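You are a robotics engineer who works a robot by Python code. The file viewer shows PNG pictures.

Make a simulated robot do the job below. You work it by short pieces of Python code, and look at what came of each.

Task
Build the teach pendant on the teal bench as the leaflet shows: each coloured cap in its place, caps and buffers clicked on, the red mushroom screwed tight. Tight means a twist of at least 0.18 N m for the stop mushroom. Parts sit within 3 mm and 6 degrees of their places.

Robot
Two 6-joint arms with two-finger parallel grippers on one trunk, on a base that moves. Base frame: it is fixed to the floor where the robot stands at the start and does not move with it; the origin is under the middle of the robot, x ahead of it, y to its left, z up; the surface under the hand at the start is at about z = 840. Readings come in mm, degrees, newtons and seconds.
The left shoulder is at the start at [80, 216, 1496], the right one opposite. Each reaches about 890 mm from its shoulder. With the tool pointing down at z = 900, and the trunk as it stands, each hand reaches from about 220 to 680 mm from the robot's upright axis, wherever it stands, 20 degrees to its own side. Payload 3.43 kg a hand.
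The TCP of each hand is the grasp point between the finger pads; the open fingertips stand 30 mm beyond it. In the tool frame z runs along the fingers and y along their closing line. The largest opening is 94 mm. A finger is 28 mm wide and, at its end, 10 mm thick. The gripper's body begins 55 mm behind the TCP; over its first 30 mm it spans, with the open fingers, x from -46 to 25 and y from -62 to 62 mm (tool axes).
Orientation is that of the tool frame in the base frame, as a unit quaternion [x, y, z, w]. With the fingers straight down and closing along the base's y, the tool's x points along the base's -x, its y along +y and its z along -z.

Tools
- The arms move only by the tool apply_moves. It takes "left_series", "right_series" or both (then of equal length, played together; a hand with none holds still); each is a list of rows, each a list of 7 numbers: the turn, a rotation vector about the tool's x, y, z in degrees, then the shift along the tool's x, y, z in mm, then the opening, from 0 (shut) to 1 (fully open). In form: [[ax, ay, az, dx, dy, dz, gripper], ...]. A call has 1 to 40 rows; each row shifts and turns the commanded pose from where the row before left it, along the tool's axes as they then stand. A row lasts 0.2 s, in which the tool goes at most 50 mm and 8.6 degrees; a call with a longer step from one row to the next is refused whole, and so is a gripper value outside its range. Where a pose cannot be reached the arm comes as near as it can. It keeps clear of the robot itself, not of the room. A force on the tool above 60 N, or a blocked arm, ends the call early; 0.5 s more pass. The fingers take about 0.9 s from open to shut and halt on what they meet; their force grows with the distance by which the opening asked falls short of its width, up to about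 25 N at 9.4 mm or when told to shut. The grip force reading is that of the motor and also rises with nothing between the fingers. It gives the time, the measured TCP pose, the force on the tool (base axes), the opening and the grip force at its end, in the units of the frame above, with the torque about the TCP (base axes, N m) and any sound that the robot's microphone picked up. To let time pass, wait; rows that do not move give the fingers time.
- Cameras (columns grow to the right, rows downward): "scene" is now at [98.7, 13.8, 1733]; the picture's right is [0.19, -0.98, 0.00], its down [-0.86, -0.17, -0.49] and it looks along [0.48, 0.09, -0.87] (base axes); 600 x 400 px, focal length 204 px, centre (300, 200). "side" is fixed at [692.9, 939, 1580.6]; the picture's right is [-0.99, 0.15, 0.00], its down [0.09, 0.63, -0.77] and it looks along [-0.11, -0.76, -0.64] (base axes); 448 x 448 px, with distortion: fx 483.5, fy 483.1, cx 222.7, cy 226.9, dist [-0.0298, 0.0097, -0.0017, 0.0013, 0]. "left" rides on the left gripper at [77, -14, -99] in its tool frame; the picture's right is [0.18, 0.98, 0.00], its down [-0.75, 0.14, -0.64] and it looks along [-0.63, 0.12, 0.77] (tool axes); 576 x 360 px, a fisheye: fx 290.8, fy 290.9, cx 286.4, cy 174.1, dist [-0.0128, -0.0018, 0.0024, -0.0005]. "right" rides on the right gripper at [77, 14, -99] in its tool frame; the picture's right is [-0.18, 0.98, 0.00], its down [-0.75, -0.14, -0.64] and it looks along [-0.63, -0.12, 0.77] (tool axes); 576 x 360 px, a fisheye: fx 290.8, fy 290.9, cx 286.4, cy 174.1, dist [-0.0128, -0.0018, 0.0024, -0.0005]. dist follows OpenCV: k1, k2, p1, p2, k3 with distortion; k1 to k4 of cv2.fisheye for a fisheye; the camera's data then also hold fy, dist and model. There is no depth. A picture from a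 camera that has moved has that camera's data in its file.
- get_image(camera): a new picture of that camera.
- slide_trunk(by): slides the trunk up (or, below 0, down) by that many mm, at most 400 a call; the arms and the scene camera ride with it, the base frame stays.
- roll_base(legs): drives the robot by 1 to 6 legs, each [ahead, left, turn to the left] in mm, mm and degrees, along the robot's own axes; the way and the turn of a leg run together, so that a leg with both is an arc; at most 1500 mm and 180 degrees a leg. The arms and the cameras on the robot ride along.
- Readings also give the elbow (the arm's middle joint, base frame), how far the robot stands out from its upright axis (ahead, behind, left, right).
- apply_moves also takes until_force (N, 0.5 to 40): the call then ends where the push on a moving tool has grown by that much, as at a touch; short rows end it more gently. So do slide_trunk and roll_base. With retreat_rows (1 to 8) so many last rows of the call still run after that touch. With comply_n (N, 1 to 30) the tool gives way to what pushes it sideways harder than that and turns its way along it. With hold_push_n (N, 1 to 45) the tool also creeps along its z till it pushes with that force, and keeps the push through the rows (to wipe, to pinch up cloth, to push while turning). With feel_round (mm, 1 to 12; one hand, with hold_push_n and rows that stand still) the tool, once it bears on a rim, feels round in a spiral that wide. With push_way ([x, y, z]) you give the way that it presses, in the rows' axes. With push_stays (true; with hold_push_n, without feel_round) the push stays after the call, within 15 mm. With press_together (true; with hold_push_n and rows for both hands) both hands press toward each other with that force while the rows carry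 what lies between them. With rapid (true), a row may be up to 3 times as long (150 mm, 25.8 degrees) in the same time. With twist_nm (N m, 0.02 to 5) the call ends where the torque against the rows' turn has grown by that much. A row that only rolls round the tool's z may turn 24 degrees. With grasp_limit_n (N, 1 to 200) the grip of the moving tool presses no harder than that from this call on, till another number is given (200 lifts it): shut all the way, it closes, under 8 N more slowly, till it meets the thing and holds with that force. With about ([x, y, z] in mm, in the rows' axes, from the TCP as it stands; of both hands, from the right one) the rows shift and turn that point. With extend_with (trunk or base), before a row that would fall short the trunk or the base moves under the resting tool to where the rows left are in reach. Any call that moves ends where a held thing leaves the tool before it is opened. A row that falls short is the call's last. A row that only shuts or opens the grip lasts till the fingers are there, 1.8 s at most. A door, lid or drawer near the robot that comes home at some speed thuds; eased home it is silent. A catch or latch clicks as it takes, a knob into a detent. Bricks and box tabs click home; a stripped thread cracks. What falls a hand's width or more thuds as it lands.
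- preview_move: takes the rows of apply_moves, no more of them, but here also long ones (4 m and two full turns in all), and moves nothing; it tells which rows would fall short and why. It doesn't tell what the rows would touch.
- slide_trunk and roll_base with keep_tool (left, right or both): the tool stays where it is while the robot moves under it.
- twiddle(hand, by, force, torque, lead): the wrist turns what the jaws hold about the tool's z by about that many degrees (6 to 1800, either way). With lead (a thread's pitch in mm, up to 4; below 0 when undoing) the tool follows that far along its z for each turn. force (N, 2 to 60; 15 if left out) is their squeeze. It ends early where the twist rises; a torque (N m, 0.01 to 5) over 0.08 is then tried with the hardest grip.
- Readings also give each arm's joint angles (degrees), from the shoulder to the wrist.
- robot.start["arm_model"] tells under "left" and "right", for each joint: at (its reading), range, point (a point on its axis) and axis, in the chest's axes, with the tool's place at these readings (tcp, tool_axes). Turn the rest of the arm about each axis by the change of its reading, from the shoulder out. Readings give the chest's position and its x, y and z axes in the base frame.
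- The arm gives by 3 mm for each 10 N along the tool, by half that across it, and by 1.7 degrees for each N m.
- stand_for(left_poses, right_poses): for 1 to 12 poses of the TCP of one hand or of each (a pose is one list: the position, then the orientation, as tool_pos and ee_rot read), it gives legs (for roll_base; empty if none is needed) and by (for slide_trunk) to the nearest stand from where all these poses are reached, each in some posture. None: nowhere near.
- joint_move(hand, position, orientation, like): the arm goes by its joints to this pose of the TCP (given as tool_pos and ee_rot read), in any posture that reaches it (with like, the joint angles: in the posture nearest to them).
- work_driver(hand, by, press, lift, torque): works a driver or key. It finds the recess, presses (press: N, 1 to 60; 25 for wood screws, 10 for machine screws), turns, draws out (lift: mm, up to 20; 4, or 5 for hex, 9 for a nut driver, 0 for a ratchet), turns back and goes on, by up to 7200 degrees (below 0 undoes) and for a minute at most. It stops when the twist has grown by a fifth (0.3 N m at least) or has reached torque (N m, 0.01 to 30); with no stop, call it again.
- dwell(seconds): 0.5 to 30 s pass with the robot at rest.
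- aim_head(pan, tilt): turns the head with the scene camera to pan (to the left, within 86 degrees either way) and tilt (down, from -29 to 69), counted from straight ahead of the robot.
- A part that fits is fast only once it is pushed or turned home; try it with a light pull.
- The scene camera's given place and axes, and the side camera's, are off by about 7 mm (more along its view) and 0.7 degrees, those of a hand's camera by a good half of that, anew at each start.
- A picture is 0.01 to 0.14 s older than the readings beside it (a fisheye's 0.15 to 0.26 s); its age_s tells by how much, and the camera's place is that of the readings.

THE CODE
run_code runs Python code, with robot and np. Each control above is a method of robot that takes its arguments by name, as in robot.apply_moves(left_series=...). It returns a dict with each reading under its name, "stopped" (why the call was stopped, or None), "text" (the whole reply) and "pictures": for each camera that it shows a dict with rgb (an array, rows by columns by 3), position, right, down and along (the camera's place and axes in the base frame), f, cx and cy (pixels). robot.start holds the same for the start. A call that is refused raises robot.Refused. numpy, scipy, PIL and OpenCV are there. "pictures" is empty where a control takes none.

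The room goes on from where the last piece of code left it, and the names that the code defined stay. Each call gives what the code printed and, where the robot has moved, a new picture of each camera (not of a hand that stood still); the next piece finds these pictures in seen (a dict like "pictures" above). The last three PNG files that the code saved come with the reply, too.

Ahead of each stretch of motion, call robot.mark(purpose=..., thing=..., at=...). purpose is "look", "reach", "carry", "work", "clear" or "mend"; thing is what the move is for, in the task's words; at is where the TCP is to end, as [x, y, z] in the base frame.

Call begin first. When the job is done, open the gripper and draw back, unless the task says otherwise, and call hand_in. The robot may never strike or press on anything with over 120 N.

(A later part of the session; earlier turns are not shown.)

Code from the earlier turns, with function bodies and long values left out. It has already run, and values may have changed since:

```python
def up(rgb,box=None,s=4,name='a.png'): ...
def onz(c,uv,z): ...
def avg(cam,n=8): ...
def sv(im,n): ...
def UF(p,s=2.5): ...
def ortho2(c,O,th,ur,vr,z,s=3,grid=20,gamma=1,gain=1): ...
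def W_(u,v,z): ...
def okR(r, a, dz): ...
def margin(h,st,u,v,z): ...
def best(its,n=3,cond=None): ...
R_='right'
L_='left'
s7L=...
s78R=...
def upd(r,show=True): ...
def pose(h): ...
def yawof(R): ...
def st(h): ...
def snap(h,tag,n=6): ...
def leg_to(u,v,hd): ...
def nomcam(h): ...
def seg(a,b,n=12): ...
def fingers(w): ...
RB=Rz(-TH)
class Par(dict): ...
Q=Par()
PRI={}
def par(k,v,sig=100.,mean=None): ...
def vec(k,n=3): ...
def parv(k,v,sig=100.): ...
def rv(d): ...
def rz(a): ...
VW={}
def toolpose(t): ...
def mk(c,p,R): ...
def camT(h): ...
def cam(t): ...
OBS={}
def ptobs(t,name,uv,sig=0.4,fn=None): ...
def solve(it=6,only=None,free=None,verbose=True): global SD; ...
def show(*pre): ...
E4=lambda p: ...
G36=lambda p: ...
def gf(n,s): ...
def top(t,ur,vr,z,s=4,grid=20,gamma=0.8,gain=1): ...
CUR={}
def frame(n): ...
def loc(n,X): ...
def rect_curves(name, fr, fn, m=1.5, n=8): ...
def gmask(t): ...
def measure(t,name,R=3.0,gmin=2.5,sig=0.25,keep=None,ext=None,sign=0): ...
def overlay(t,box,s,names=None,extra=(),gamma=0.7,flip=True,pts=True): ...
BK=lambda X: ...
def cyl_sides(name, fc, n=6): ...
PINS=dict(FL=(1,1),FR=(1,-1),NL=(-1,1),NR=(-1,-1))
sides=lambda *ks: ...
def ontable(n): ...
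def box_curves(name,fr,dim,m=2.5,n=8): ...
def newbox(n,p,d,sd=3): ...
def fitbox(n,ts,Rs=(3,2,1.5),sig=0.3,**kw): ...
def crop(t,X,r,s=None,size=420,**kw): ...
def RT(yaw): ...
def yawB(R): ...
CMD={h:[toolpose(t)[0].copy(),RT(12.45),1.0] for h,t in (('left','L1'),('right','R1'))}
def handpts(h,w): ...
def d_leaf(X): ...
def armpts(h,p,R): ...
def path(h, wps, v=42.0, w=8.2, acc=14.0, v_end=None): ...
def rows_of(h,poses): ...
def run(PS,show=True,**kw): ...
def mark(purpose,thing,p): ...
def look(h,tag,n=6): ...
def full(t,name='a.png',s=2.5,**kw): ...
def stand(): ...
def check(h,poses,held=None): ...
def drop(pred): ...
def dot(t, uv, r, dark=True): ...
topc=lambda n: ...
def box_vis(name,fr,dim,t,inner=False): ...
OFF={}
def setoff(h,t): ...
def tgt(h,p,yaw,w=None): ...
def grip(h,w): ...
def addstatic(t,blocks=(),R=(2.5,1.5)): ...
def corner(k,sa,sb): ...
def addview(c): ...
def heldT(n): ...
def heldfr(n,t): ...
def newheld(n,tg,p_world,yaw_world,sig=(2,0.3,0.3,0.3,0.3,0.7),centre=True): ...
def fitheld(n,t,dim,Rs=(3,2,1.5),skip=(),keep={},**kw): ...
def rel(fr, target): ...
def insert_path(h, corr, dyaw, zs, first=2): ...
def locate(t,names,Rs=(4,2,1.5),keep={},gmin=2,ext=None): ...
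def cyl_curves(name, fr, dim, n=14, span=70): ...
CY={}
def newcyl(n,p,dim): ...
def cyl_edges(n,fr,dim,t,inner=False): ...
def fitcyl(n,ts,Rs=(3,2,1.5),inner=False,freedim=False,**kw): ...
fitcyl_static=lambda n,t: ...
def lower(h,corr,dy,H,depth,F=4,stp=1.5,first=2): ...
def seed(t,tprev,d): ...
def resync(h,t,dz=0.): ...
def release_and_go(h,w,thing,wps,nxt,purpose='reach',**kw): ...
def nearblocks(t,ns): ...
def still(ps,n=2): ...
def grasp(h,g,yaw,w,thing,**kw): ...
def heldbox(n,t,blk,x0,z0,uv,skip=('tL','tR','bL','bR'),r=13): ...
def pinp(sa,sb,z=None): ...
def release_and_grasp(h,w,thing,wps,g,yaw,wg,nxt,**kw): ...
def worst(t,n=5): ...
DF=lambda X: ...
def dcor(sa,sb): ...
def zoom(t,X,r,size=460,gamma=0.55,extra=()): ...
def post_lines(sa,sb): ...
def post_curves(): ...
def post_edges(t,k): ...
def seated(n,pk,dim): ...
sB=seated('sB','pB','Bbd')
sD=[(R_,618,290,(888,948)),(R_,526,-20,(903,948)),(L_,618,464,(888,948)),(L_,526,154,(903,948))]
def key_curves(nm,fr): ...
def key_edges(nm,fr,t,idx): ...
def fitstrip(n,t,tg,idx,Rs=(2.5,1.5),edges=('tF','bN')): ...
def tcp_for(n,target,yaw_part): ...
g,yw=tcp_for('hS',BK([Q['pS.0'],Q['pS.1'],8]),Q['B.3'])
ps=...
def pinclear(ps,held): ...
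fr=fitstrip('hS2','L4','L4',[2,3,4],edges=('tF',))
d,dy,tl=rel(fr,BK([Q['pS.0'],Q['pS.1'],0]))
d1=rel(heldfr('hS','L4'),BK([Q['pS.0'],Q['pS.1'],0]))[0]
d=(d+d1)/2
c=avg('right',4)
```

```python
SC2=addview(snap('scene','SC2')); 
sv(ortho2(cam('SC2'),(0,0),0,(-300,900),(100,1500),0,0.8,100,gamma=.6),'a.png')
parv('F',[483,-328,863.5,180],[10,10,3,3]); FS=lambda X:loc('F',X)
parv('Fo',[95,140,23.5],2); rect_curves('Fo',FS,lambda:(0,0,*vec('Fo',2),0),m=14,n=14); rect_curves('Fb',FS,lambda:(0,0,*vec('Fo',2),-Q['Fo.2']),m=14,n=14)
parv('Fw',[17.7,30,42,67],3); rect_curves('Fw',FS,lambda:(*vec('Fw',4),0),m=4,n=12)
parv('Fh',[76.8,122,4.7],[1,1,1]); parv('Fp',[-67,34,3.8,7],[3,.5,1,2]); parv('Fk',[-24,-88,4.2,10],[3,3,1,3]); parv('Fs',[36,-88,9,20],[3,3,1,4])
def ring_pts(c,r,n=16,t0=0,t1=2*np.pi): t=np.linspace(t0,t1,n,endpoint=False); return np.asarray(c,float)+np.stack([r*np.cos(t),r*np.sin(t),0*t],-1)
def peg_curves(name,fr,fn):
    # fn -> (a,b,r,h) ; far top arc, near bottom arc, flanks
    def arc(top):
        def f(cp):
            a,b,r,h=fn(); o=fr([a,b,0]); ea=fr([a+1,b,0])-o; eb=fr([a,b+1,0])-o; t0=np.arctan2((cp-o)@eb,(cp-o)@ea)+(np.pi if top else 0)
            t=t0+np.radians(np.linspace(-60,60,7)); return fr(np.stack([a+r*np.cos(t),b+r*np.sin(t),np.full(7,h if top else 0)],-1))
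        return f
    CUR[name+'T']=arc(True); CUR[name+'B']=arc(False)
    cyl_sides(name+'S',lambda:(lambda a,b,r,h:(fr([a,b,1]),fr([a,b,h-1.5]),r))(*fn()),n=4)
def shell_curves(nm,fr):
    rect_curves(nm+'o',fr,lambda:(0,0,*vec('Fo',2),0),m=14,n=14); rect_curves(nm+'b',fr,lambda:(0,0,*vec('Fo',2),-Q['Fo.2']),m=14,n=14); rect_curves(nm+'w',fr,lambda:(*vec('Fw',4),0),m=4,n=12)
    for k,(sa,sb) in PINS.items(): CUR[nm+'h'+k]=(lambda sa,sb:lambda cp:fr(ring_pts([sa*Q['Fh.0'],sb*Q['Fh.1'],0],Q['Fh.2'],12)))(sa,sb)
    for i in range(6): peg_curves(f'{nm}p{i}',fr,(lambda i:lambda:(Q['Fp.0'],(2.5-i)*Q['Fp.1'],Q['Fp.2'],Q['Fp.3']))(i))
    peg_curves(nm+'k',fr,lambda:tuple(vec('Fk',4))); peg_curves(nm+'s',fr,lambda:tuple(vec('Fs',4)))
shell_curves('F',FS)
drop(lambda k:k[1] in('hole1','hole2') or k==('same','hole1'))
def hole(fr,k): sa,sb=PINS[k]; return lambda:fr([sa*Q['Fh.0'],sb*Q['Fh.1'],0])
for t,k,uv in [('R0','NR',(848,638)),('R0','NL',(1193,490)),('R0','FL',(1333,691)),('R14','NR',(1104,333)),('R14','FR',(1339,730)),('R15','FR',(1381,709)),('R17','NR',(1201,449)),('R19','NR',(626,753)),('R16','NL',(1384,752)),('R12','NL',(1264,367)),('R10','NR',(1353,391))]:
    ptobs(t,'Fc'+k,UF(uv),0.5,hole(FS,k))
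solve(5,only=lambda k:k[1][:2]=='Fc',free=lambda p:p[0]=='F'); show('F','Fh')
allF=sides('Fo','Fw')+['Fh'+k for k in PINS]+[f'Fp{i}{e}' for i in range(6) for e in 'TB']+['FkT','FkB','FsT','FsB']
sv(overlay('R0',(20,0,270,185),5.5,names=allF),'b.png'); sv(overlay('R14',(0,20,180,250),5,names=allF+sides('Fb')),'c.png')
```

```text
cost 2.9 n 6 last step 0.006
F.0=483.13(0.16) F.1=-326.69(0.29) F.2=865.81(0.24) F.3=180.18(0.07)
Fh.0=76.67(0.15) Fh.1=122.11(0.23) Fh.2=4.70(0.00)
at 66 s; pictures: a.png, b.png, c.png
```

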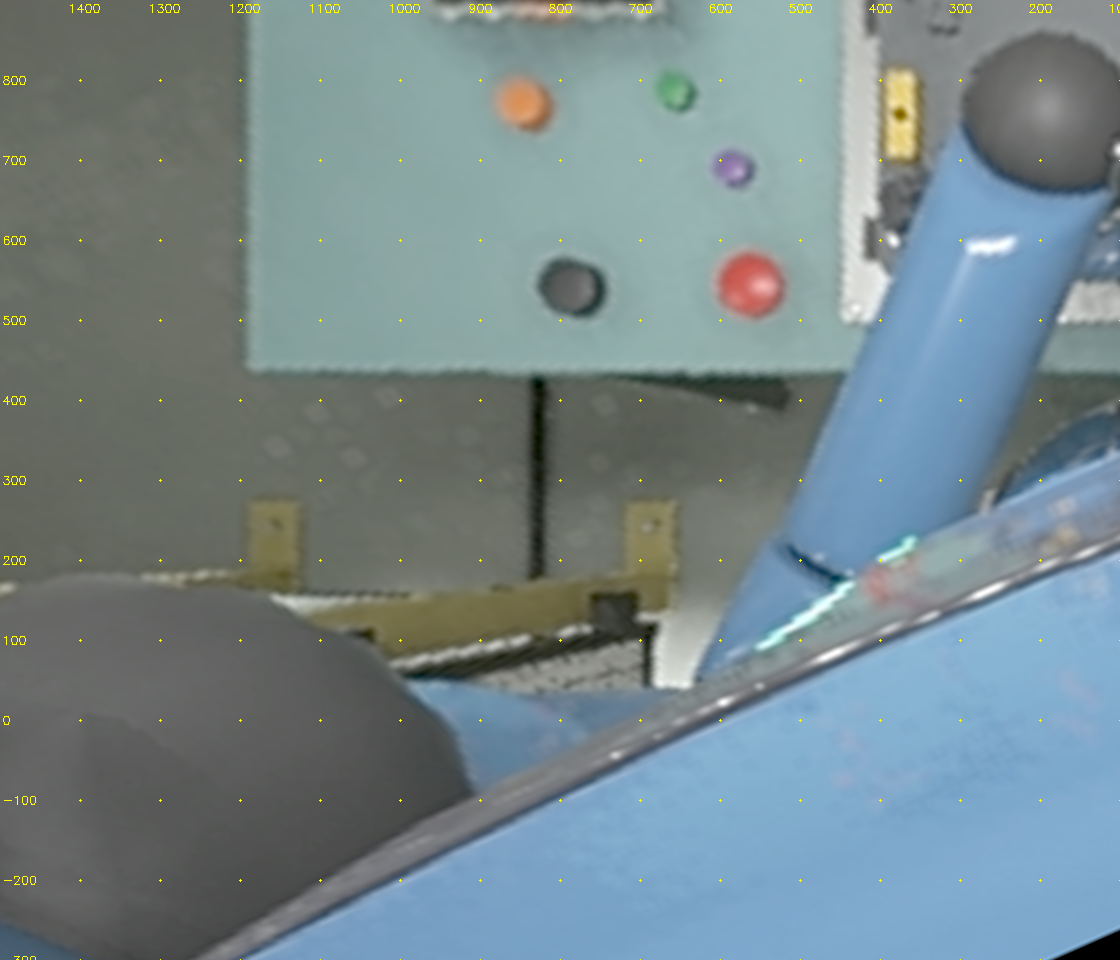

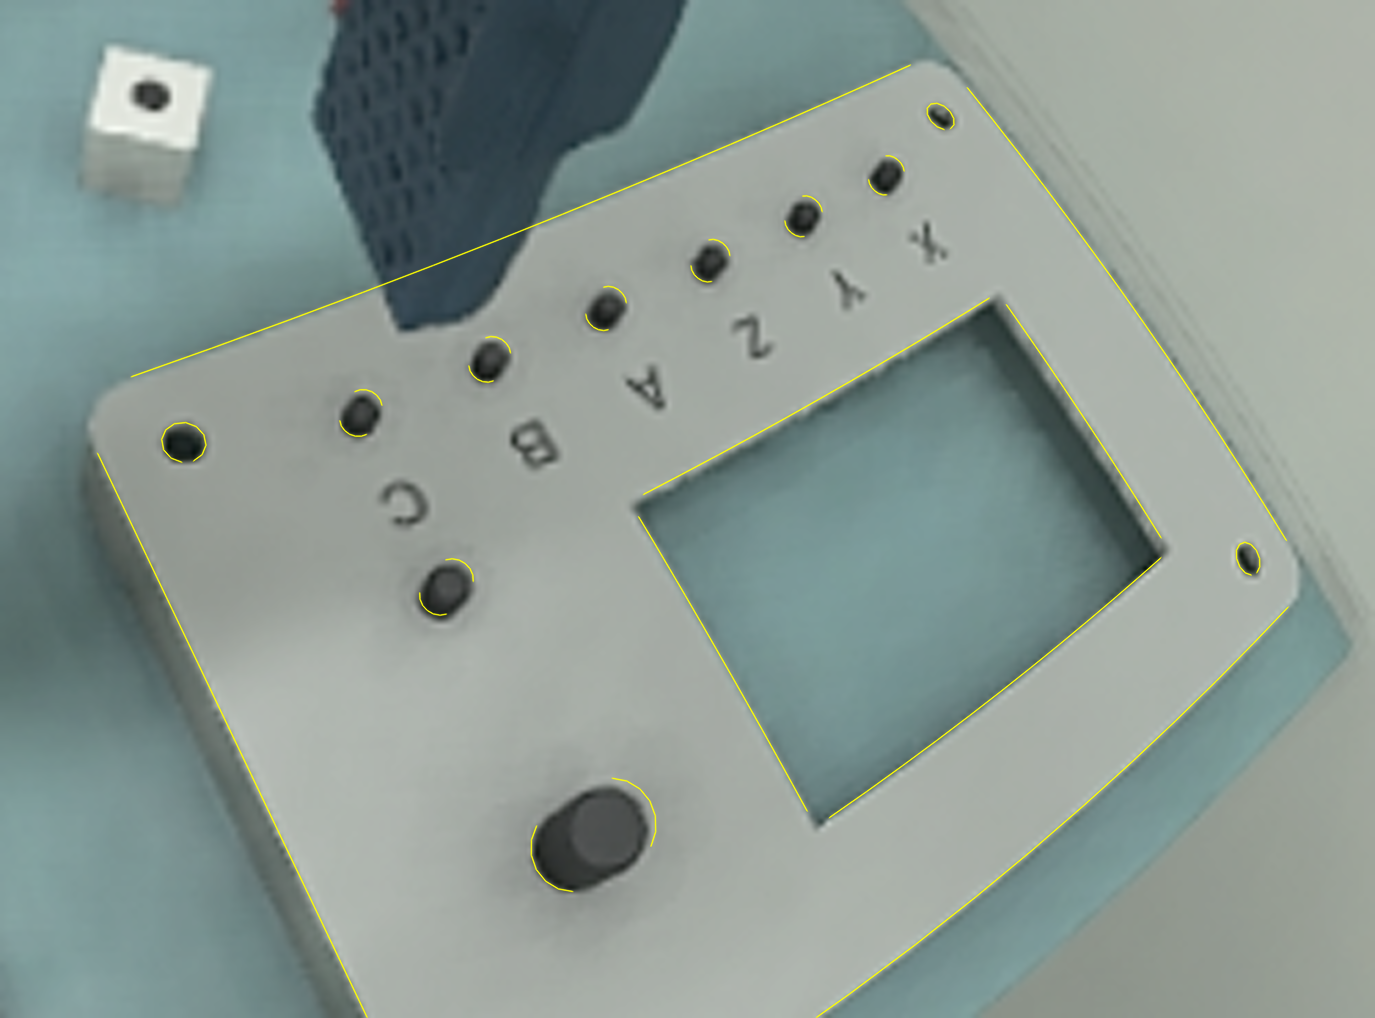

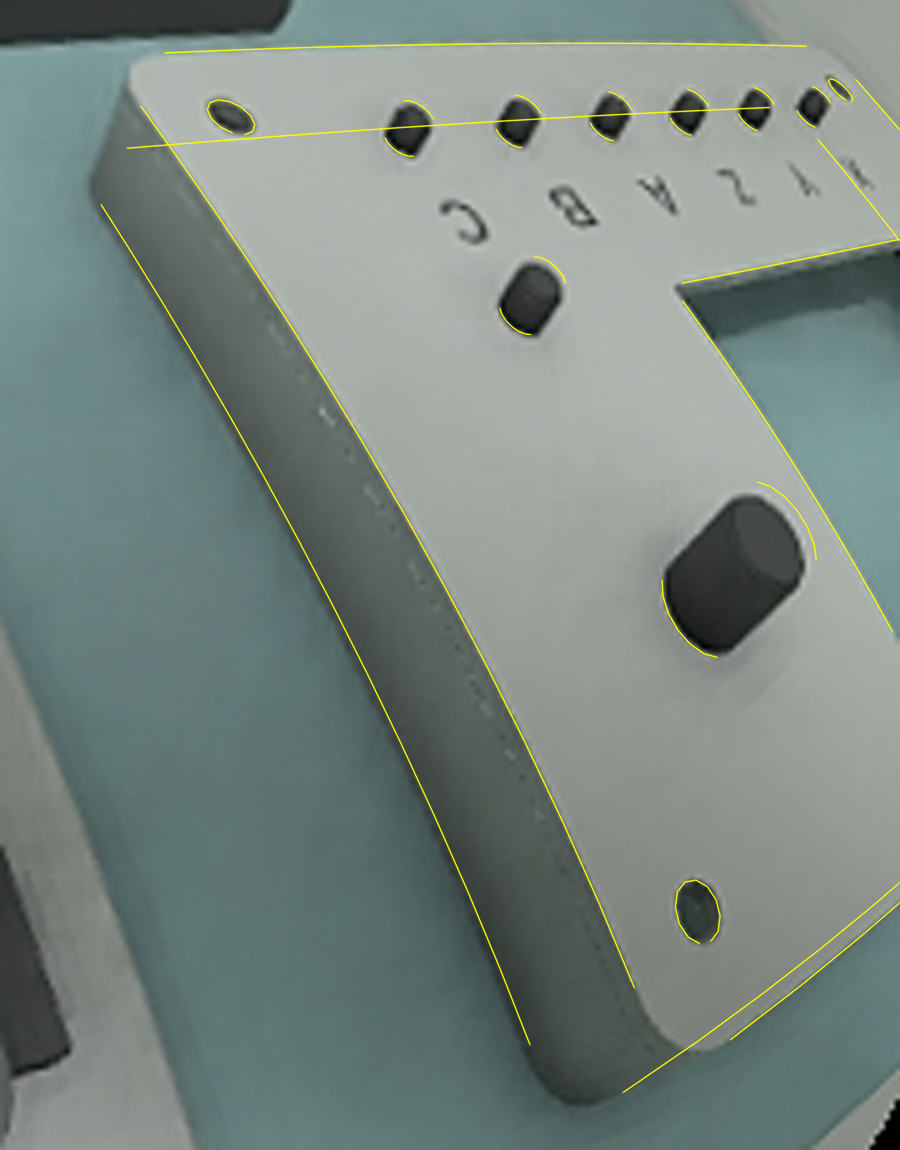

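```python
Q['Fo.2']=26; Q['Fp.3']=6; Q['Fk.3']=8.5; Q['Fs.3']=17; Q['Fw.0']=18.3
OBS[('tie','Fontable')]=lambda:np.array([(Q['F.2']-Q['Fo.2']-Q['tz'])/0.2])
pegs=lambda nm,idx,es=('T','B'):[f'{nm}p{i}{e}' for i in idx for e in es]
FV={'R0':['FoN','FoL','FwF','FwN','FwL','FwR','FhNR','FkT','FkB','FsT','FsB']+pegs('F',range(6)),
    'R14':['FbR','FoN','FwN','FwR','FhNR','FhFR','FkT','FkB','FsT','FsB','FsS+','FsS-']+pegs('F',range(2,6)),
    'R15':['FbR','FoN','FwR','FhFR','FkT','FkB','FsT','FsB','FsS+','FsS-']+pegs('F',range(2,6)),
    'R12':['FoN','FwN']+pegs('F',range(6)),'R13':['FoN']+pegs('F',range(6),('T','B','S+','S-')),'R17':['FbR','FoN','FhNR','FkT','FkB']+pegs('F',range(3,6)),'R19':['FoR','FoN','FhNR'],'R16':['FhNL','FbN']+pegs('F',[0])}
for R in (3,1.5):
    for t,es in FV.items():
        for e in es: measure(t,e,R,gmin=4,keep=(lambda i:i>9) if (t,e)==('R19','FoN') and False else None)
    solve(3)
drop(lambda k:k[1][:2]=='Fc'); solve(2)
show('F','Fo','Fw','Fh','Fp','Fk','Fs','tz','PFL','PFR','PNR','B','dp')
for t in FV: worst(t,4)
sv(overlay('R14',(0,20,180,250),4.5),'a.png')
pinL={k:(L_,*pinp(*v)[:2],(912,945)) for k,v in PINS.items()}
oL=s7L[:3]; s6c=[(R_,542,-320,(885,955)),(R_,448,30,(905,955)),(R_,520,-130,(955,))]
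G=np.meshgrid(np.arange(60,330,10.),np.arange(-120,230,10.),np.arange(-30,41,2.5),np.arange(1400,1501,10.),indexing='ij')
for ks in (['FL','NL','FR'],['FL','NL','NR']):
    its=sD+s6c+oL+[pinL[k] for k in ks]; print(ks,best(its,4),best(its,2,G[3]==1450))
for k in ('FR','NR'): print(k,best(s78R+[(R_,*pinL[k][1:])],3))
```

```text
cost 1367.1 n 459 last step 0.023
cost 1357.1 n 459 last step 0.005
cost 1354.2 n 459 last step 0.004
F.0=482.93(0.43) F.1=-326.66(0.41) F.2=865.82(0.39) F.3=180.19(0.05)
Fo.0=94.73(0.14) Fo.1=139.88(0.25) Fo.2=25.86(0.18)
Fw.0=17.92(0.16) Fw.1=29.97(0.20) Fw.2=41.88(0.13) Fw.3=67.21(0.20)
Fh.0=76.69(0.11) Fh.1=122.13(0.20) Fh.2=4.64(0.05)
Fp.0=-66.89(0.12) Fp.1=34.03(0.05) Fp.2=3.82(0.02) Fp.3=5.95(0.06)
Fk.0=-23.78(0.15) Fk.1=-88.41(0.22) Fk.2=4.47(0.14) Fk.3=8.58(0.23)
Fs.0=35.81(0.11) Fs.1=-88.08(0.20) Fs.2=8.74(0.06) Fs.3=17.20(0.15)
tz=839.71(0.37)
PFL.0=78.11(0.95) PFL.1=121.84(0.16)
PFR.0=78.02(0.95) PFR.1=-122.13(0.18)
PNR.0=-75.64(0.95) PNR.1=-122.02(0.19)
B.0=506.48(0.99) B.1=37.55(0.25) B.2=859.32(0.37) B.3=0.06(0.05)
dp.0=19.33(0.95) dp.1=29.91(0.06) dp.2=49.03(0.08) dp.3=74.19(0.09)
[(1.64, 'pRL'), (0.85, 'WbbN'), (0.72, 'CycS+'), (0.43, 'WbvNL')]
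[(0.55, 'pinNRtop'), (0.51, 'pinNR-'), (0.47, 'pSL'), (0.45, 'pSN')]
[(0.58, 'pinNR-'), (0.54, 'poNRboB'), (0.4, 'pSN'), (0.26, 'pRF')]
[(0.59, 'WbbN'), (0.48, 'Wbdot'), (0.36, 'WbtN'), (0.36, 'WbbL')]
[(0.96, 'hWR13tN'), (0.5, 'hWR13bN'), (0.41, 'hWR13dot'), (0.37, 'Fp3T')]
[(0.26, 'Fp4T'), (0.25, 'pinFL-'), (0.25, 'Fp3T'), (0.23, 'FkT')]
[(0.38, 'FhNR'), (0.36, 'pSL'), (0.32, 'pSR'), (0.28, 'CrcT')]
[(0.72, 'hRR16dot'), (0.34, 'Fp0T'), (0.28, 'hRR16tF'), (0.28, 'CrcT')]
['FL', 'NL', 'FR'] [([180.0, 140.0, -5.0, 1460.0], 33), ([190.0, 120.0, -2.5, 1460.0], 33), ([180.0, 150.0, -7.5, 1460.0], 32), ([190.0, 130.0, -5.0, 1460.0], 32)] [([190.0, 130.0, -2.5, 1450.0], 26), ([190.0, 120.0, -2.5, 1450.0], 25)]
['FL', 'NL', 'NR'] [([140.0, 220.0, -20.0, 1440.0], 13), ([140.0, 210.0, -20.0, 1440.0], 12), ([140.0, 220.0, -20.0, 1450.0], 11), ([120.0, 220.0, -17.5, 1440.0], 9)] [([140.0, 220.0, -20.0, 1450.0], 11), ([130.0, 210.0, -17.5, 1450.0], 7)]
FR [([220.0, -120.0, 37.5, 1450.0], 32), ([220.0, -120.0, 37.5, 1440.0], 31), ([220.0, -110.0, 35.0, 1440.0], 30)]
NR [([190.0, -120.0, 40.0, 1430.0], 21), ([190.0, -120.0, 37.5, 1430.0], 20), ([200.0, -120.0, 32.5, 1430.0], 19)]
at 66 s; pictures: a.png
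```

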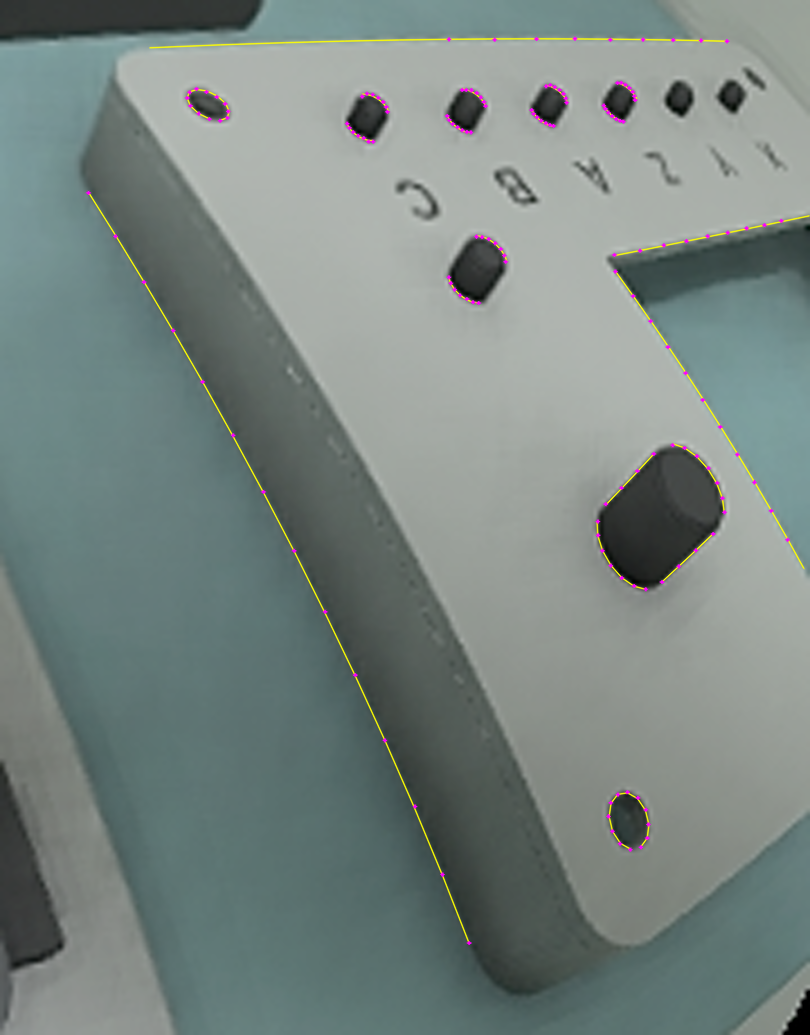

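```python
def check2(PS):
    n=max(len(v) for v in PS.values()); PS={h:list(v)+[v[-1]]*(n-len(v)) for h,v in PS.items()}; m=1e9
    dd=lambda a,b:np.linalg.norm(a[:,None]-b[None],axis=2).min()
    for (p,R,g),(p2,R2,g2) in zip(PS['left'],PS['right']):
        X=handpts('left',94*g)@R.T+p; Y=handpts('right',94*g2)@R2.T+p2; A_=armpts('left',p,R); B_=armpts('right',p2,R2)
        m=min(m,dd(X,Y),dd(X,B_)-42,dd(A_,Y)-42,dd(A_,B_)-84)
    return round(m)
ST2=(190,125,-2.5); s_=stand()
def pre(u,v,z,yaw):
    q=rz(s_[2]-ST2[2])@np.array([u-ST2[0],v-ST2[1],0])+[s_[0],s_[1],0]; return (q[0],q[1],z,yaw+s_[2]-ST2[2])
resync('left','L5',0); p0=CMD['left'][0].copy()
tL=pre(Q['D.0'],Q['D.1']+73+14+6,940,-90); tR=pre(Q['D.0'],Q['D.1']-73-14-6,940,90); print(tL,tR)
mark('clear','key strip',p0); run({'left':[grip('left',28)]},show=False)
psL=path('left',[(p0[0],p0[1],p0[2]+24,-90,28),(p0[0]+10,p0[1]+50,940,-88,36),(*tL,64)],acc=12)
psR=path('right',[(*tR,72)],v=36,acc=8)
psR=[ (CMD['right'][0].copy(),CMD['right'][1].copy(),CMD['right'][2]) ]*1+psR
print(len(psL),check('left',psL),len(psR),check('right',psR),check2({'left':psL,'right':psR}))
mark('reach','display',(Q['D.0'],Q['D.1']+93,940))
r=run({'left':psL,'right':psR})
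def drive(u,v,hd):
    a0=stand(); r=upd(robot.roll_base(legs=[leg_to(u,v,hd)])); a1=stand(); print('stand',np.round(a1,1))
    for h in ('left','right'):
        p,R=pose(h); CMD[h]=[RB@p,RT(yawB(RB@R)),CMD[h][2]]; OFF[h]=np.zeros(4); st(h)
    return r
r=drive(*ST2)
```

```text
(np.float64(497.6692713434652), np.float64(365.5259997334518), 940, -75.0) (np.float64(545.8096137325341), np.float64(185.86379604368506), 940, 105.0)
12 {'leaf': 229, 'wallR': 503, 'wallF': 416, 'other': 136, 'tipz': 871, 'arm': 38} 16 {'leaf': 109, 'wallR': 196, 'wallF': 319, 'other': -29, 'tipz': 910, 'arm': 29} 85
stopped: None | t 70.4
left uvz [495.2 365.2 939.4] yaw -74.85 zax [0.15 0.17] F [ 0.4 -0.5  0. ] T [ 0.02 -0.02 -0.02] w 64.0 gf 0.2 q [24.3, 1.5, 0.0, 105.0, 0.1, -106.5, -111.8]
   meas-cmd [-2.5 -0.3 -0.6] chest z 1451.2
right uvz [545.1 187.2 937.9] yaw 105.41 zax [-0.15 -0.33] F [-0.6  0.3 -0.7] T [-0.03  0.02 -0.01] w 72.3 gf 0.1 q [-49.4, 27.8, 0.0, 68.1, -0.1, -96.2, -43.4]
   meas-cmd [-0.7  1.3 -2.1] chest z 1451.2
{"left joints allow a turn about the tool's z of": [60.0, -280.0], "right joints allow a turn about the tool's z of": [210.0, -120.0]}
stopped: None | t 72.4
stand [ 189.4  122.8   -2.6 1451.5]
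left uvz [614.6 471.2 940. ] yaw -90.01 zax [0.01 0.16] F [0.7 0.3 0.1] T [ 0.02  0.05 -0.02] w 64.0 gf 0.0 q [24.3, 1.5, 0.0, 105.0, 0.1, -106.5, -111.7]
right uvz [616.3 285.4 938.4] yaw 90.32 zax [-0.09 -0.07] F [-0.5 -1.1  0.7] T [ 0.01 -0.01  0.02] w 72.3 gf 0.1 q [-49.3, 27.7, 0.0, 68.2, -0.1, -96.2, -43.4]
at 72 s; pictures: scene, right, left, side
```

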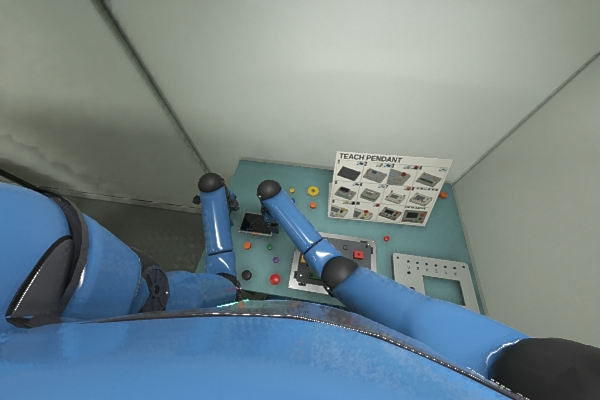

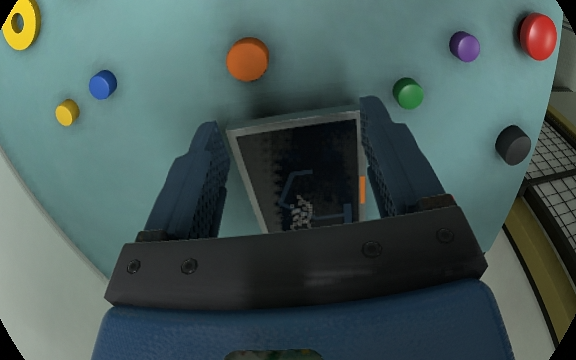

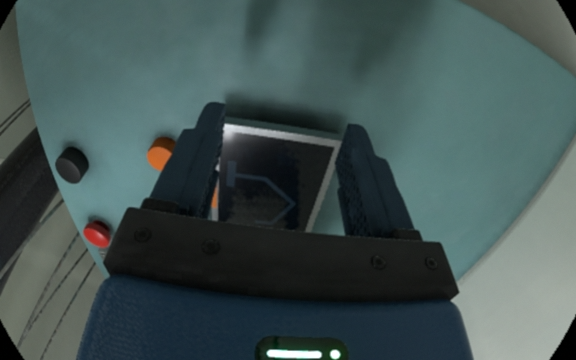

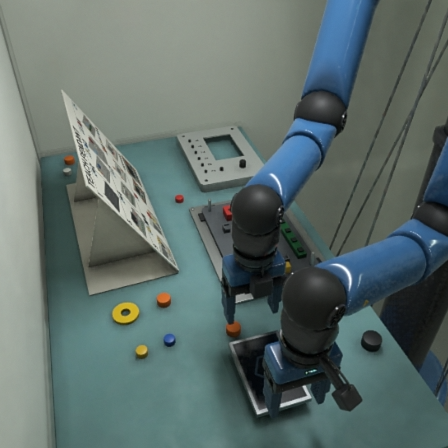

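```python
look('left','L6'); look('right','R21')
locate('R21',[e for n in('Cy','Cb','O2','Cg','Cp') for e in cyl_edges(n,*CY[n],'R21')[:2]],Rs=(5,2.5,1.5),gmin=3)
locate('R21',['DsR','DsF','DsN'],Rs=(2,1.5))
locate('L6',['DsL','DsF'],Rs=(4,2,1.5))
parv('knd',[17,18],3); newcyl('Kn',onz(cam('R21'),(513,145),849),'knd'); fitcyl('Kn',['R21'],Rs=(4,2.5,1.5),freedim=True); fitcyl('Kn',['L6','SD'],Rs=(3,2,1.5),freedim=True)
locate('L6',['O3cB','O3cT'],Rs=(2.5,1.5))
parv('rgd',[26,5],3); newcyl('Rg',[831,160],'rgd'); fitcyl('Rg',['L1','R0','SD'],Rs=(3,2,1.5),freedim=True); fitcyl('Rg',['R21'],Rs=(3,2,1.5),freedim=True)
solve(4); show('D','Dd','Dsc','Kn','knd','Rg','rgd','dL6','dR21','heleft','heright','gtipb','gtipf'); worst('L6'); worst('R21')
for h,t in (('left','L6'),('right','R21')): print(toolpose(t)[0].round(2),yawB(toolpose(t)[1]).round(2),setoff(h,t).round(2))
full('R21','a.png'); full('L6','b.png')
```

```text
cost 1457.0 n 479 last step 0.048
D.0=617.22(0.34) D.1=376.37(0.37) D.2=857.40(0.42) D.3=0.02(0.07)
Dd.0=47.06(0.20) Dd.1=72.17(0.21) Dd.2=10.35(0.22)
Dsc.0=41.69(0.06) Dsc.1=66.66(0.09)
Kn.0=407.82(0.43) Kn.1=367.13(0.41)
knd.0=17.75(0.09) knd.1=18.56(0.25)
Rg.0=829.03(0.42) Rg.1=161.42(0.38)
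rgd.0=25.42(0.22) rgd.1=8.01(0.37)
dL6.0=0.91(0.42) dL6.1=-0.38(0.47) dL6.2=0.17(0.37) dL6.3=-0.00(0.07) dL6.4=-0.04(0.06) dL6.5=-0.01(0.06)
dR21.0=0.55(0.32) dR21.1=2.70(0.45) dR21.2=-0.96(0.24) dR21.3=-0.05(0.06) dR21.4=-0.02(0.04) dR21.5=-0.04(0.04)
heleft.0=4.49(0.30) heleft.1=0.11(0.15) heleft.2=-4.53(0.33) heleft.3=-0.15(0.04) heleft.4=0.05(0.04) heleft.5=0.11(0.05)
heright.0=0.04(0.28) heright.1=-1.43(0.12) heright.2=-0.47(0.32) heright.3=0.26(0.02) heright.4=0.03(0.03) heright.5=-0.18(0.04)
gtipb.0=-12.48(0.51) gtipb.1=47.31(0.23) gtipb.2=29.60(0.57)
gtipf.0=13.00(0.42) gtipf.1=47.31(0.22) gtipf.2=29.42(0.56)
[(1.33, 'KncS-'), (1.03, 'KncB'), (0.98, 'O3cT'), (0.86, 'KncT'), (0.84, 'O3cB')]
[(0.38, 'RgcS-'), (0.32, 'O2cT'), (0.32, 'DsN'), (0.3, 'DsF'), (0.27, 'CycT')]
[615.28 470.44 940.66] -89.99 [ 0.67 -0.78  0.66  0.01]
[616.62 287.6  937.93] 90.22 [ 0.36  2.2  -0.47 -0.09]
at 72 s; pictures: a.png, b.png
```

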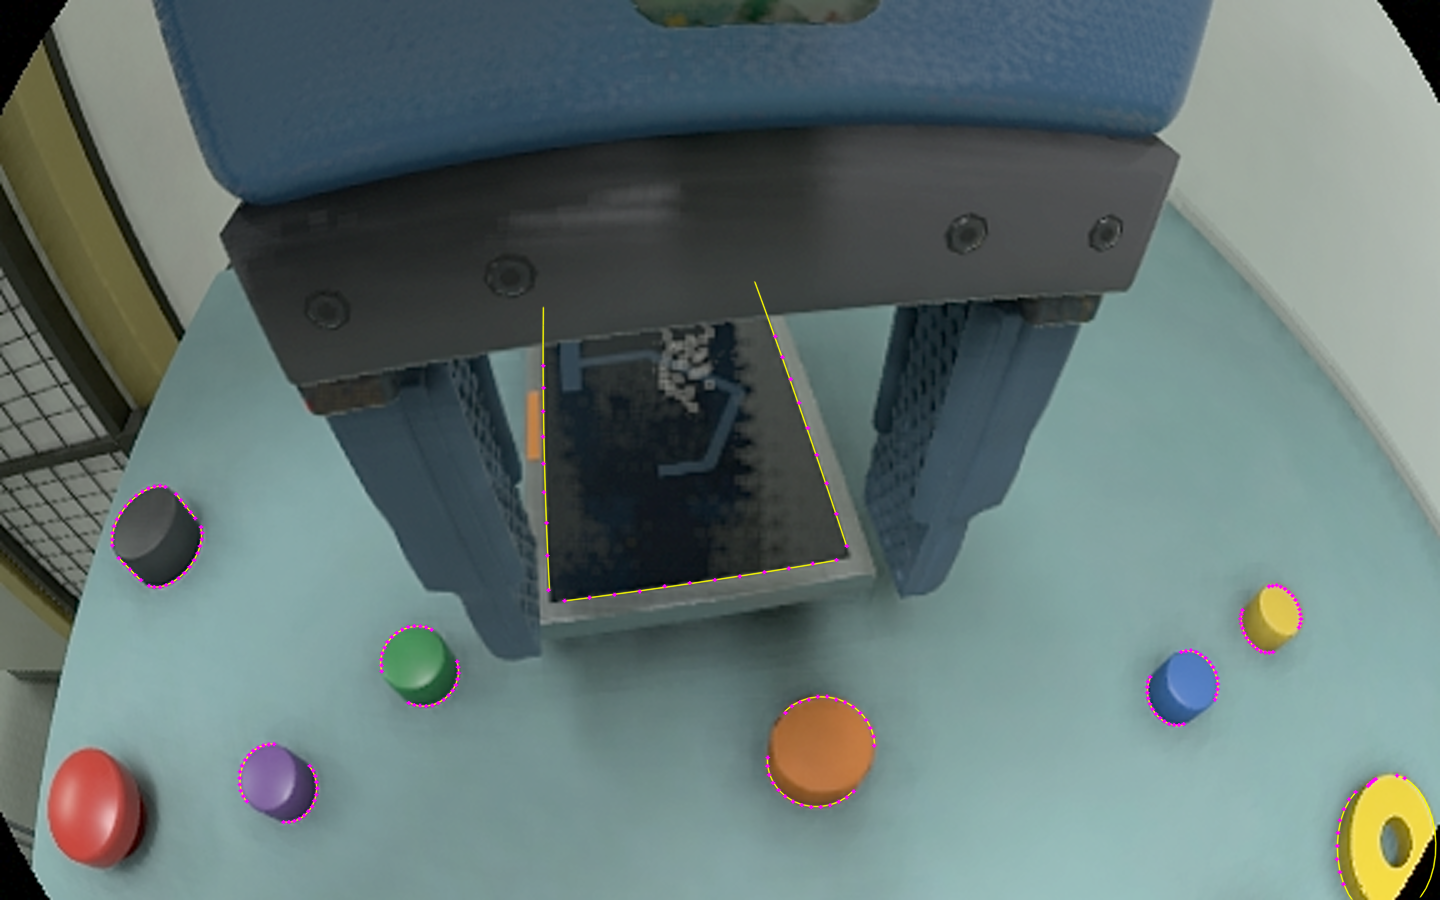

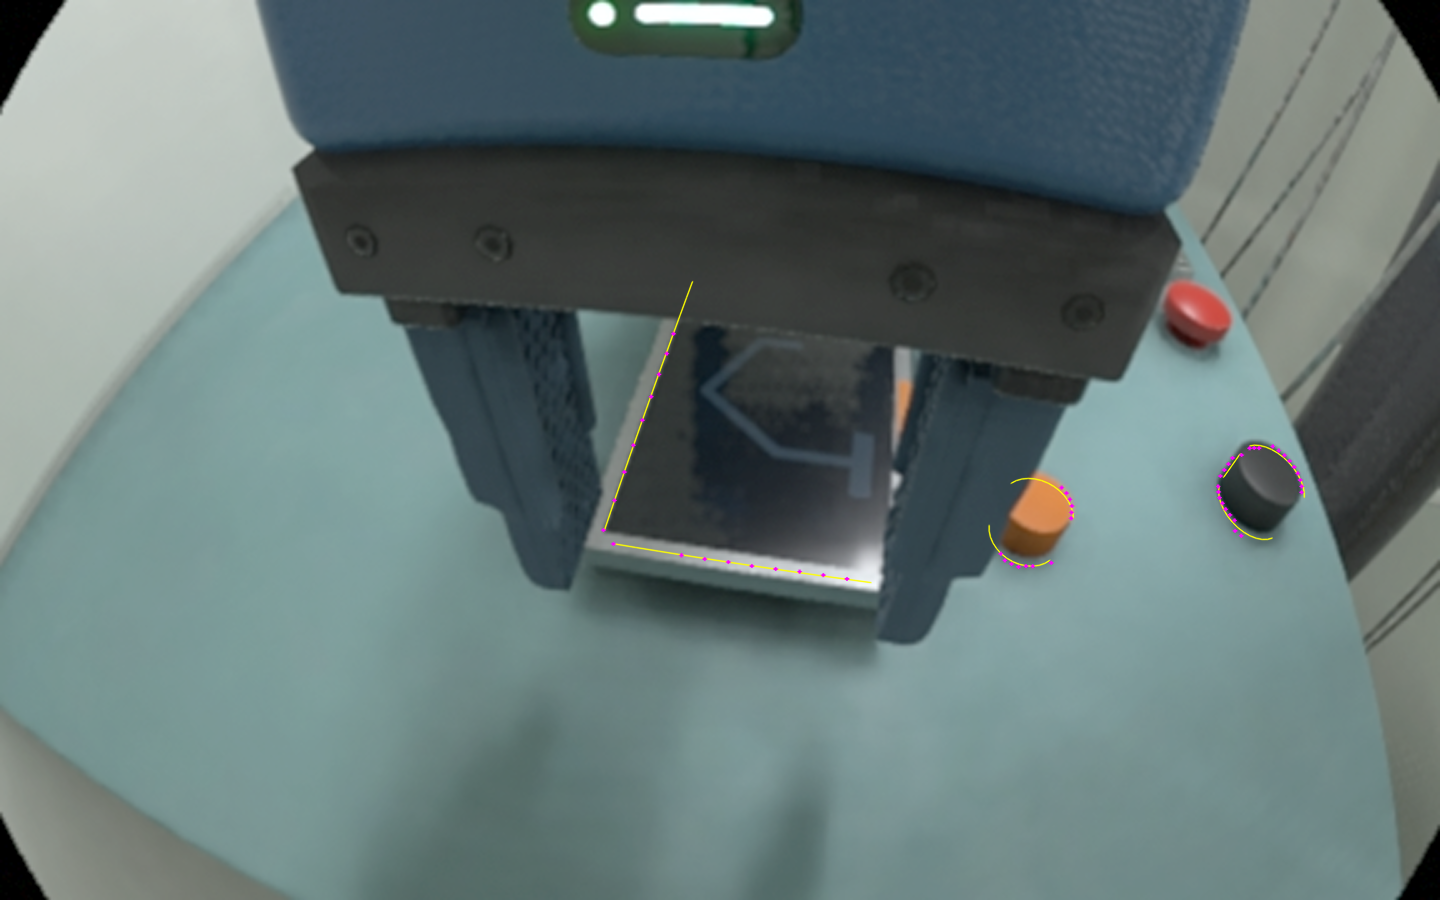

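```python
drop(lambda k:k[0]=='L6' or k==('R21','RgcB') or k==('R21','RgcS-'))
for i in range(3): PRI[f'dR21.{i}']=(0,3); PRI[f'dL6.{i}']=(0,3)
for i,x in enumerate((0,3,0,0,0,0)): Q[f'dL6.{i}']=x
locate('L6',['KncT','KncB','O3cB','O3cT'],Rs=(3,2)); locate('L6',['DsL','DsF'],Rs=(2,1.5)); solve(3); show('dL6','dR21','D','Kn','O3'); worst('L6')
OFF['left']=np.array([0.5,1.2,0.3,0]); OFF['right']=np.array([0.3,1.5,-0.2,-0.05])
zt=Q['D.2']+Q['Dd.2']-5.5+30
gL=np.array([Q['D.0'],Q['D.1']+92.7,zt+0.7]); gR=np.array([Q['D.0'],Q['D.1']-92.7,zt+0.7])
PS={'left':still(path('left',[tgt('left',gL+[0,0,25],-90,64),tgt('left',gL,-90,64)],v=18,acc=7)),'right':still(path('right',[tgt('right',gR+[0,0,25],90,72),tgt('right',gR,90,72)],v=18,acc=7))}
print(check2(PS),len(PS['left']),len(PS['right']))
mark('reach','display',gL); r=run(PS)
look('left','L7'); look('right','R22')
full('L7','a.png',names=sides('Ds')+['DtL','DbL','KncT','KncB']); full('R22','b.png',names=sides('Ds')+['DtR','DbR','O2cT','O2cB'])
```

```text
cost 1399.5 n 479 last step 0.008
dL6.0=1.17(0.50) dL6.1=3.20(0.56) dL6.2=0.08(0.40) dL6.3=-0.01(0.07) dL6.4=0.00(0.06) dL6.5=0.02(0.06)
dR21.0=0.62(0.36) dR21.1=3.35(0.53) dR21.2=-1.08(0.26) dR21.3=-0.04(0.06) dR21.4=-0.00(0.04) dR21.5=-0.04(0.04)
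D.0=617.29(0.40) D.1=376.71(0.43) D.2=857.38(0.43) D.3=-0.01(0.07)
Kn.0=407.62(0.48) Kn.1=367.75(0.46)
O3.0=520.85(0.44) O3.1=397.84(0.47)
[(0.18, 'O3cT'), (0.18, 'KncB'), (0.15, 'DsL'), (0.12, 'KncT'), (0.08, 'DsF')]
86 7 7
stopped: None | t 74.3
left uvz [618.2 471.4 892.1] yaw -89.84 zax [0.09 0.07] F [ 0.7  0.8 -0.3] T [ 0.    0.01 -0.03] w 64.0 gf 0.1 q [23.8, 1.0, 0.0, 97.1, 0.1, -98.0, -111.2]
   meas-cmd [ 1.4  3.2 -0.5] chest z 1450.5
right uvz [617.6 284.1 893.1] yaw 90.32 zax [-0.19 -0.31] F [ 0.  -0.3  0.2] T [-0.03  0.02 -0.02] w 72.3 gf 0.1 q [-49.0, 28.1, 0.0, 59.4, -0.1, -87.8, -43.7]
   meas-cmd [ 0.6  1.6 -0. ] chest z 1450.5
{'left_mean force': [-0.01, 0.01, 0.04], 'right_mean force': [0.13, 0.17, 0.09], "left joints allow a turn about the tool's z of": [60.0, -280.0], "right joints allow a turn about the tool's z of": [210.0, -120.0]}
at 74 s; pictures: scene, right, left, side, a.png, b.png
```

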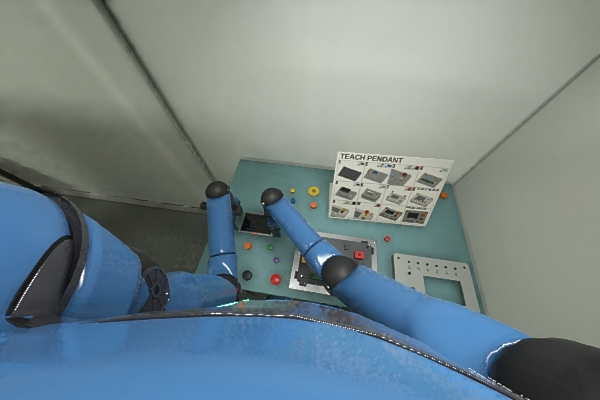

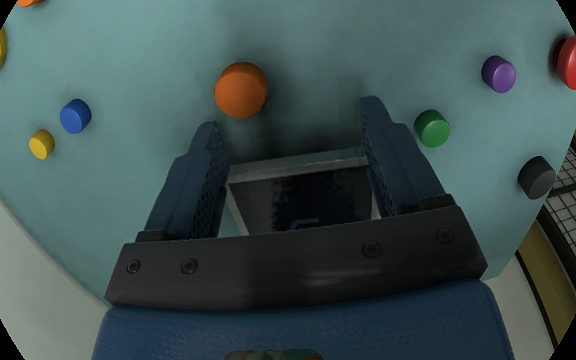

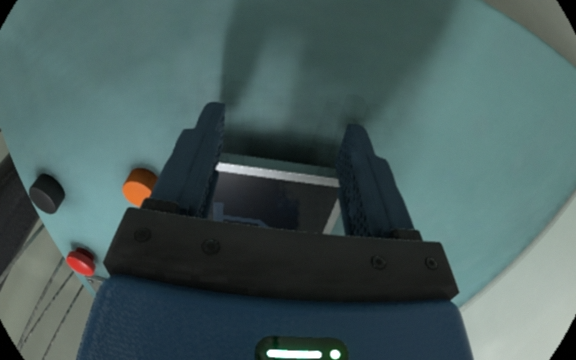

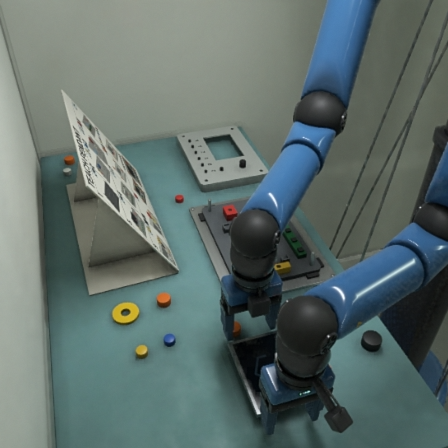

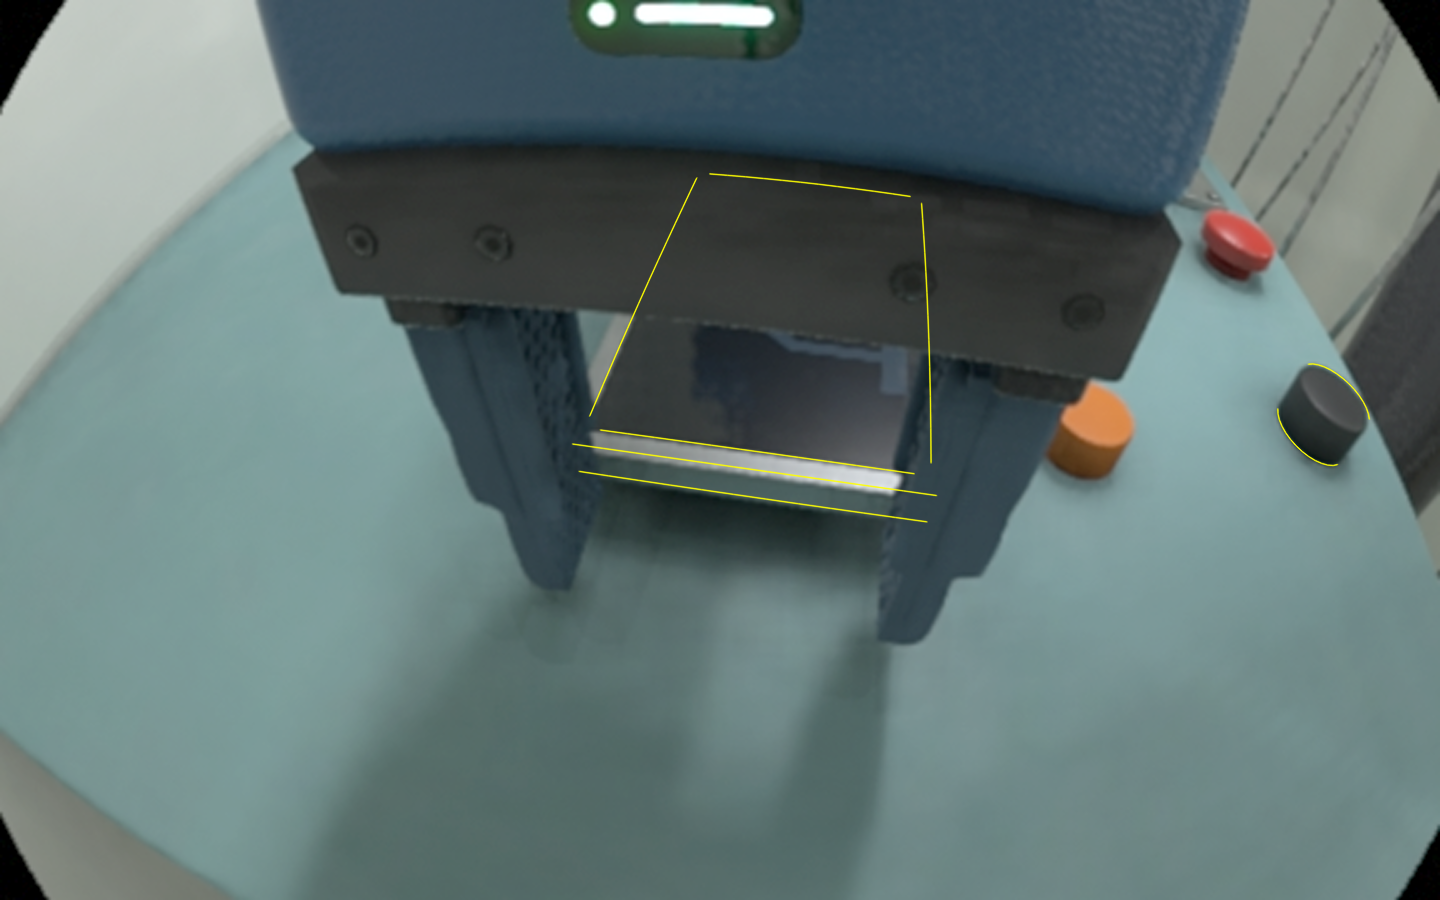

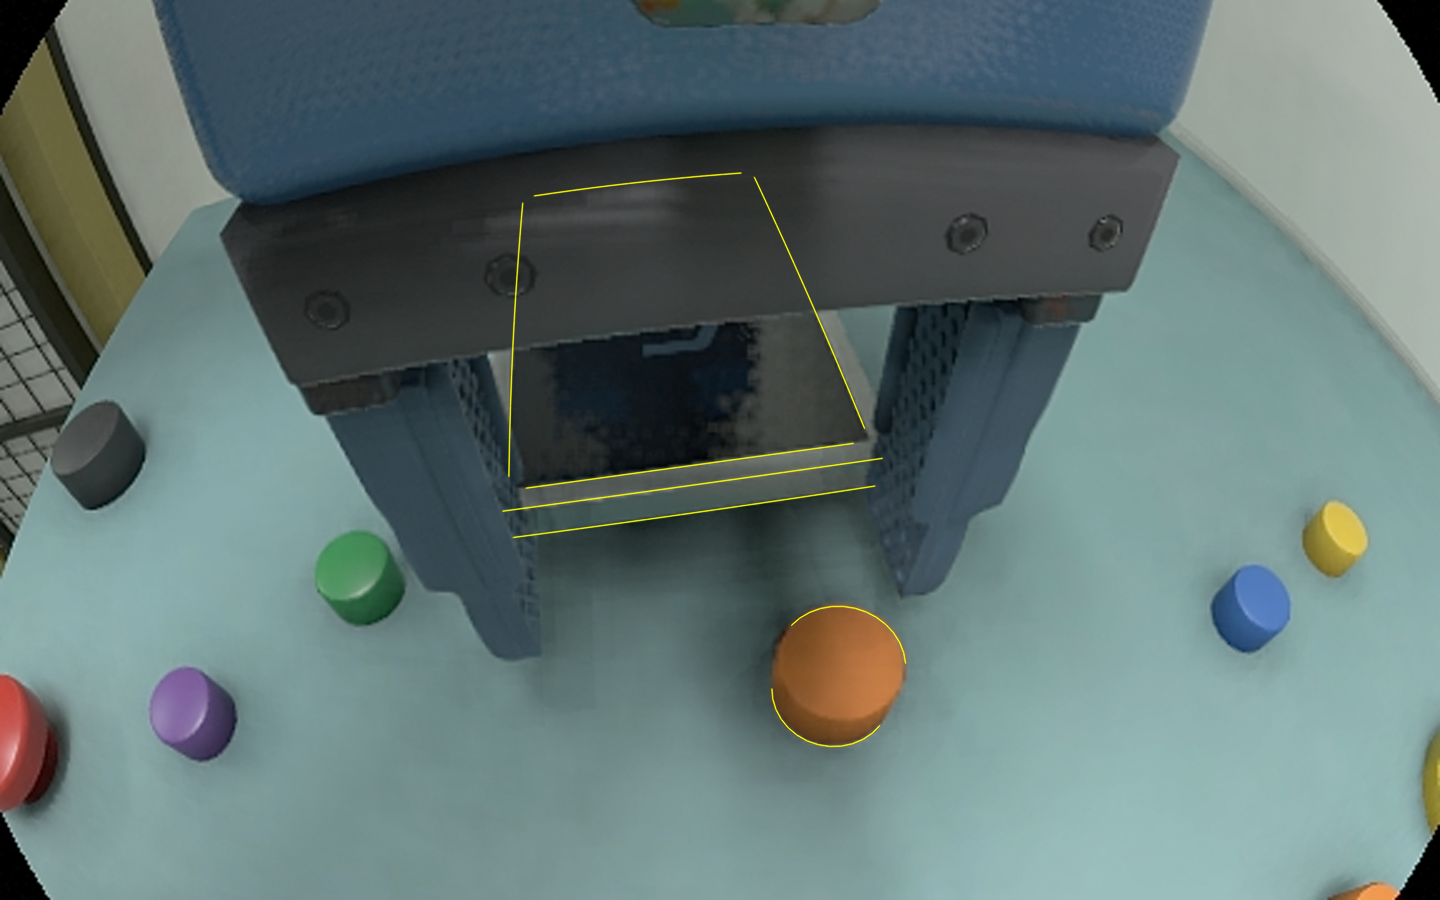

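```python
locate('R22',[e for n in('Cy','Cb','O2','Cg','Cp','Kn') for e in cyl_edges(n,*CY[n],'R22')[:2]]+['DsR','DsF','DsN'],Rs=(2,1.5),gmin=3)
measure('R22','DbR',1.5)
locate('L7',['KncT','KncB','O3cB','O3cT','DsL','DsF'],Rs=(2,1.5)); measure('L7','DbL',1.5,gmin=1.5)
solve(3); show('D','Dd','dL7','dR22'); worst('L7'); worst('R22')
Dc=DF([0,0,Q['Dd.2']])
for h,t in (('left','L7'),('right','R22')):
    p,R=toolpose(t); print(h,'TCP - display top centre',(p-Dc).round(2),yawB(R).round(2),np.degrees(R[:2,2]).round(2),setoff(h,t).round(2))
```

```text
cost 1436.6 n 491 last step 0.011
D.0=617.23(0.34) D.1=376.82(0.36) D.2=857.39(0.42) D.3=0.01(0.06)
Dd.0=47.12(0.20) Dd.1=72.31(0.19) Dd.2=10.33(0.22)
dL7.0=0.18(0.40) dL7.1=-0.15(0.46) dL7.2=0.57(0.32) dL7.3=0.00(0.07) dL7.4=-0.02(0.06) dL7.5=-0.04(0.06)
dR22.0=0.00(0.30) dR22.1=-0.18(0.44) dR22.2=-0.08(0.23) dR22.3=-0.01(0.06) dR22.4=-0.00(0.04) dR22.5=0.01(0.04)
[(0.46, 'KncT'), (0.21, 'DbL'), (0.18, 'DsL'), (0.14, 'KncB'), (0.12, 'O3cB')]
[(0.27, 'O2cT'), (0.25, 'KncT'), (0.25, 'DsR'), (0.23, 'DsF'), (0.23, 'CbcT')]
left TCP - display top centre [ 0.79 94.76 25.05] -89.89 [0.09 0.04] [1.23 3.37 0.15 0.11]
right TCP - display top centre [  0.24 -92.6   25.28] 90.25 [-0.15 -0.3 ] [ 0.48  1.72 -0.12  0.2 ]
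at 74 s; pictures: none, as the robot has not moved
```

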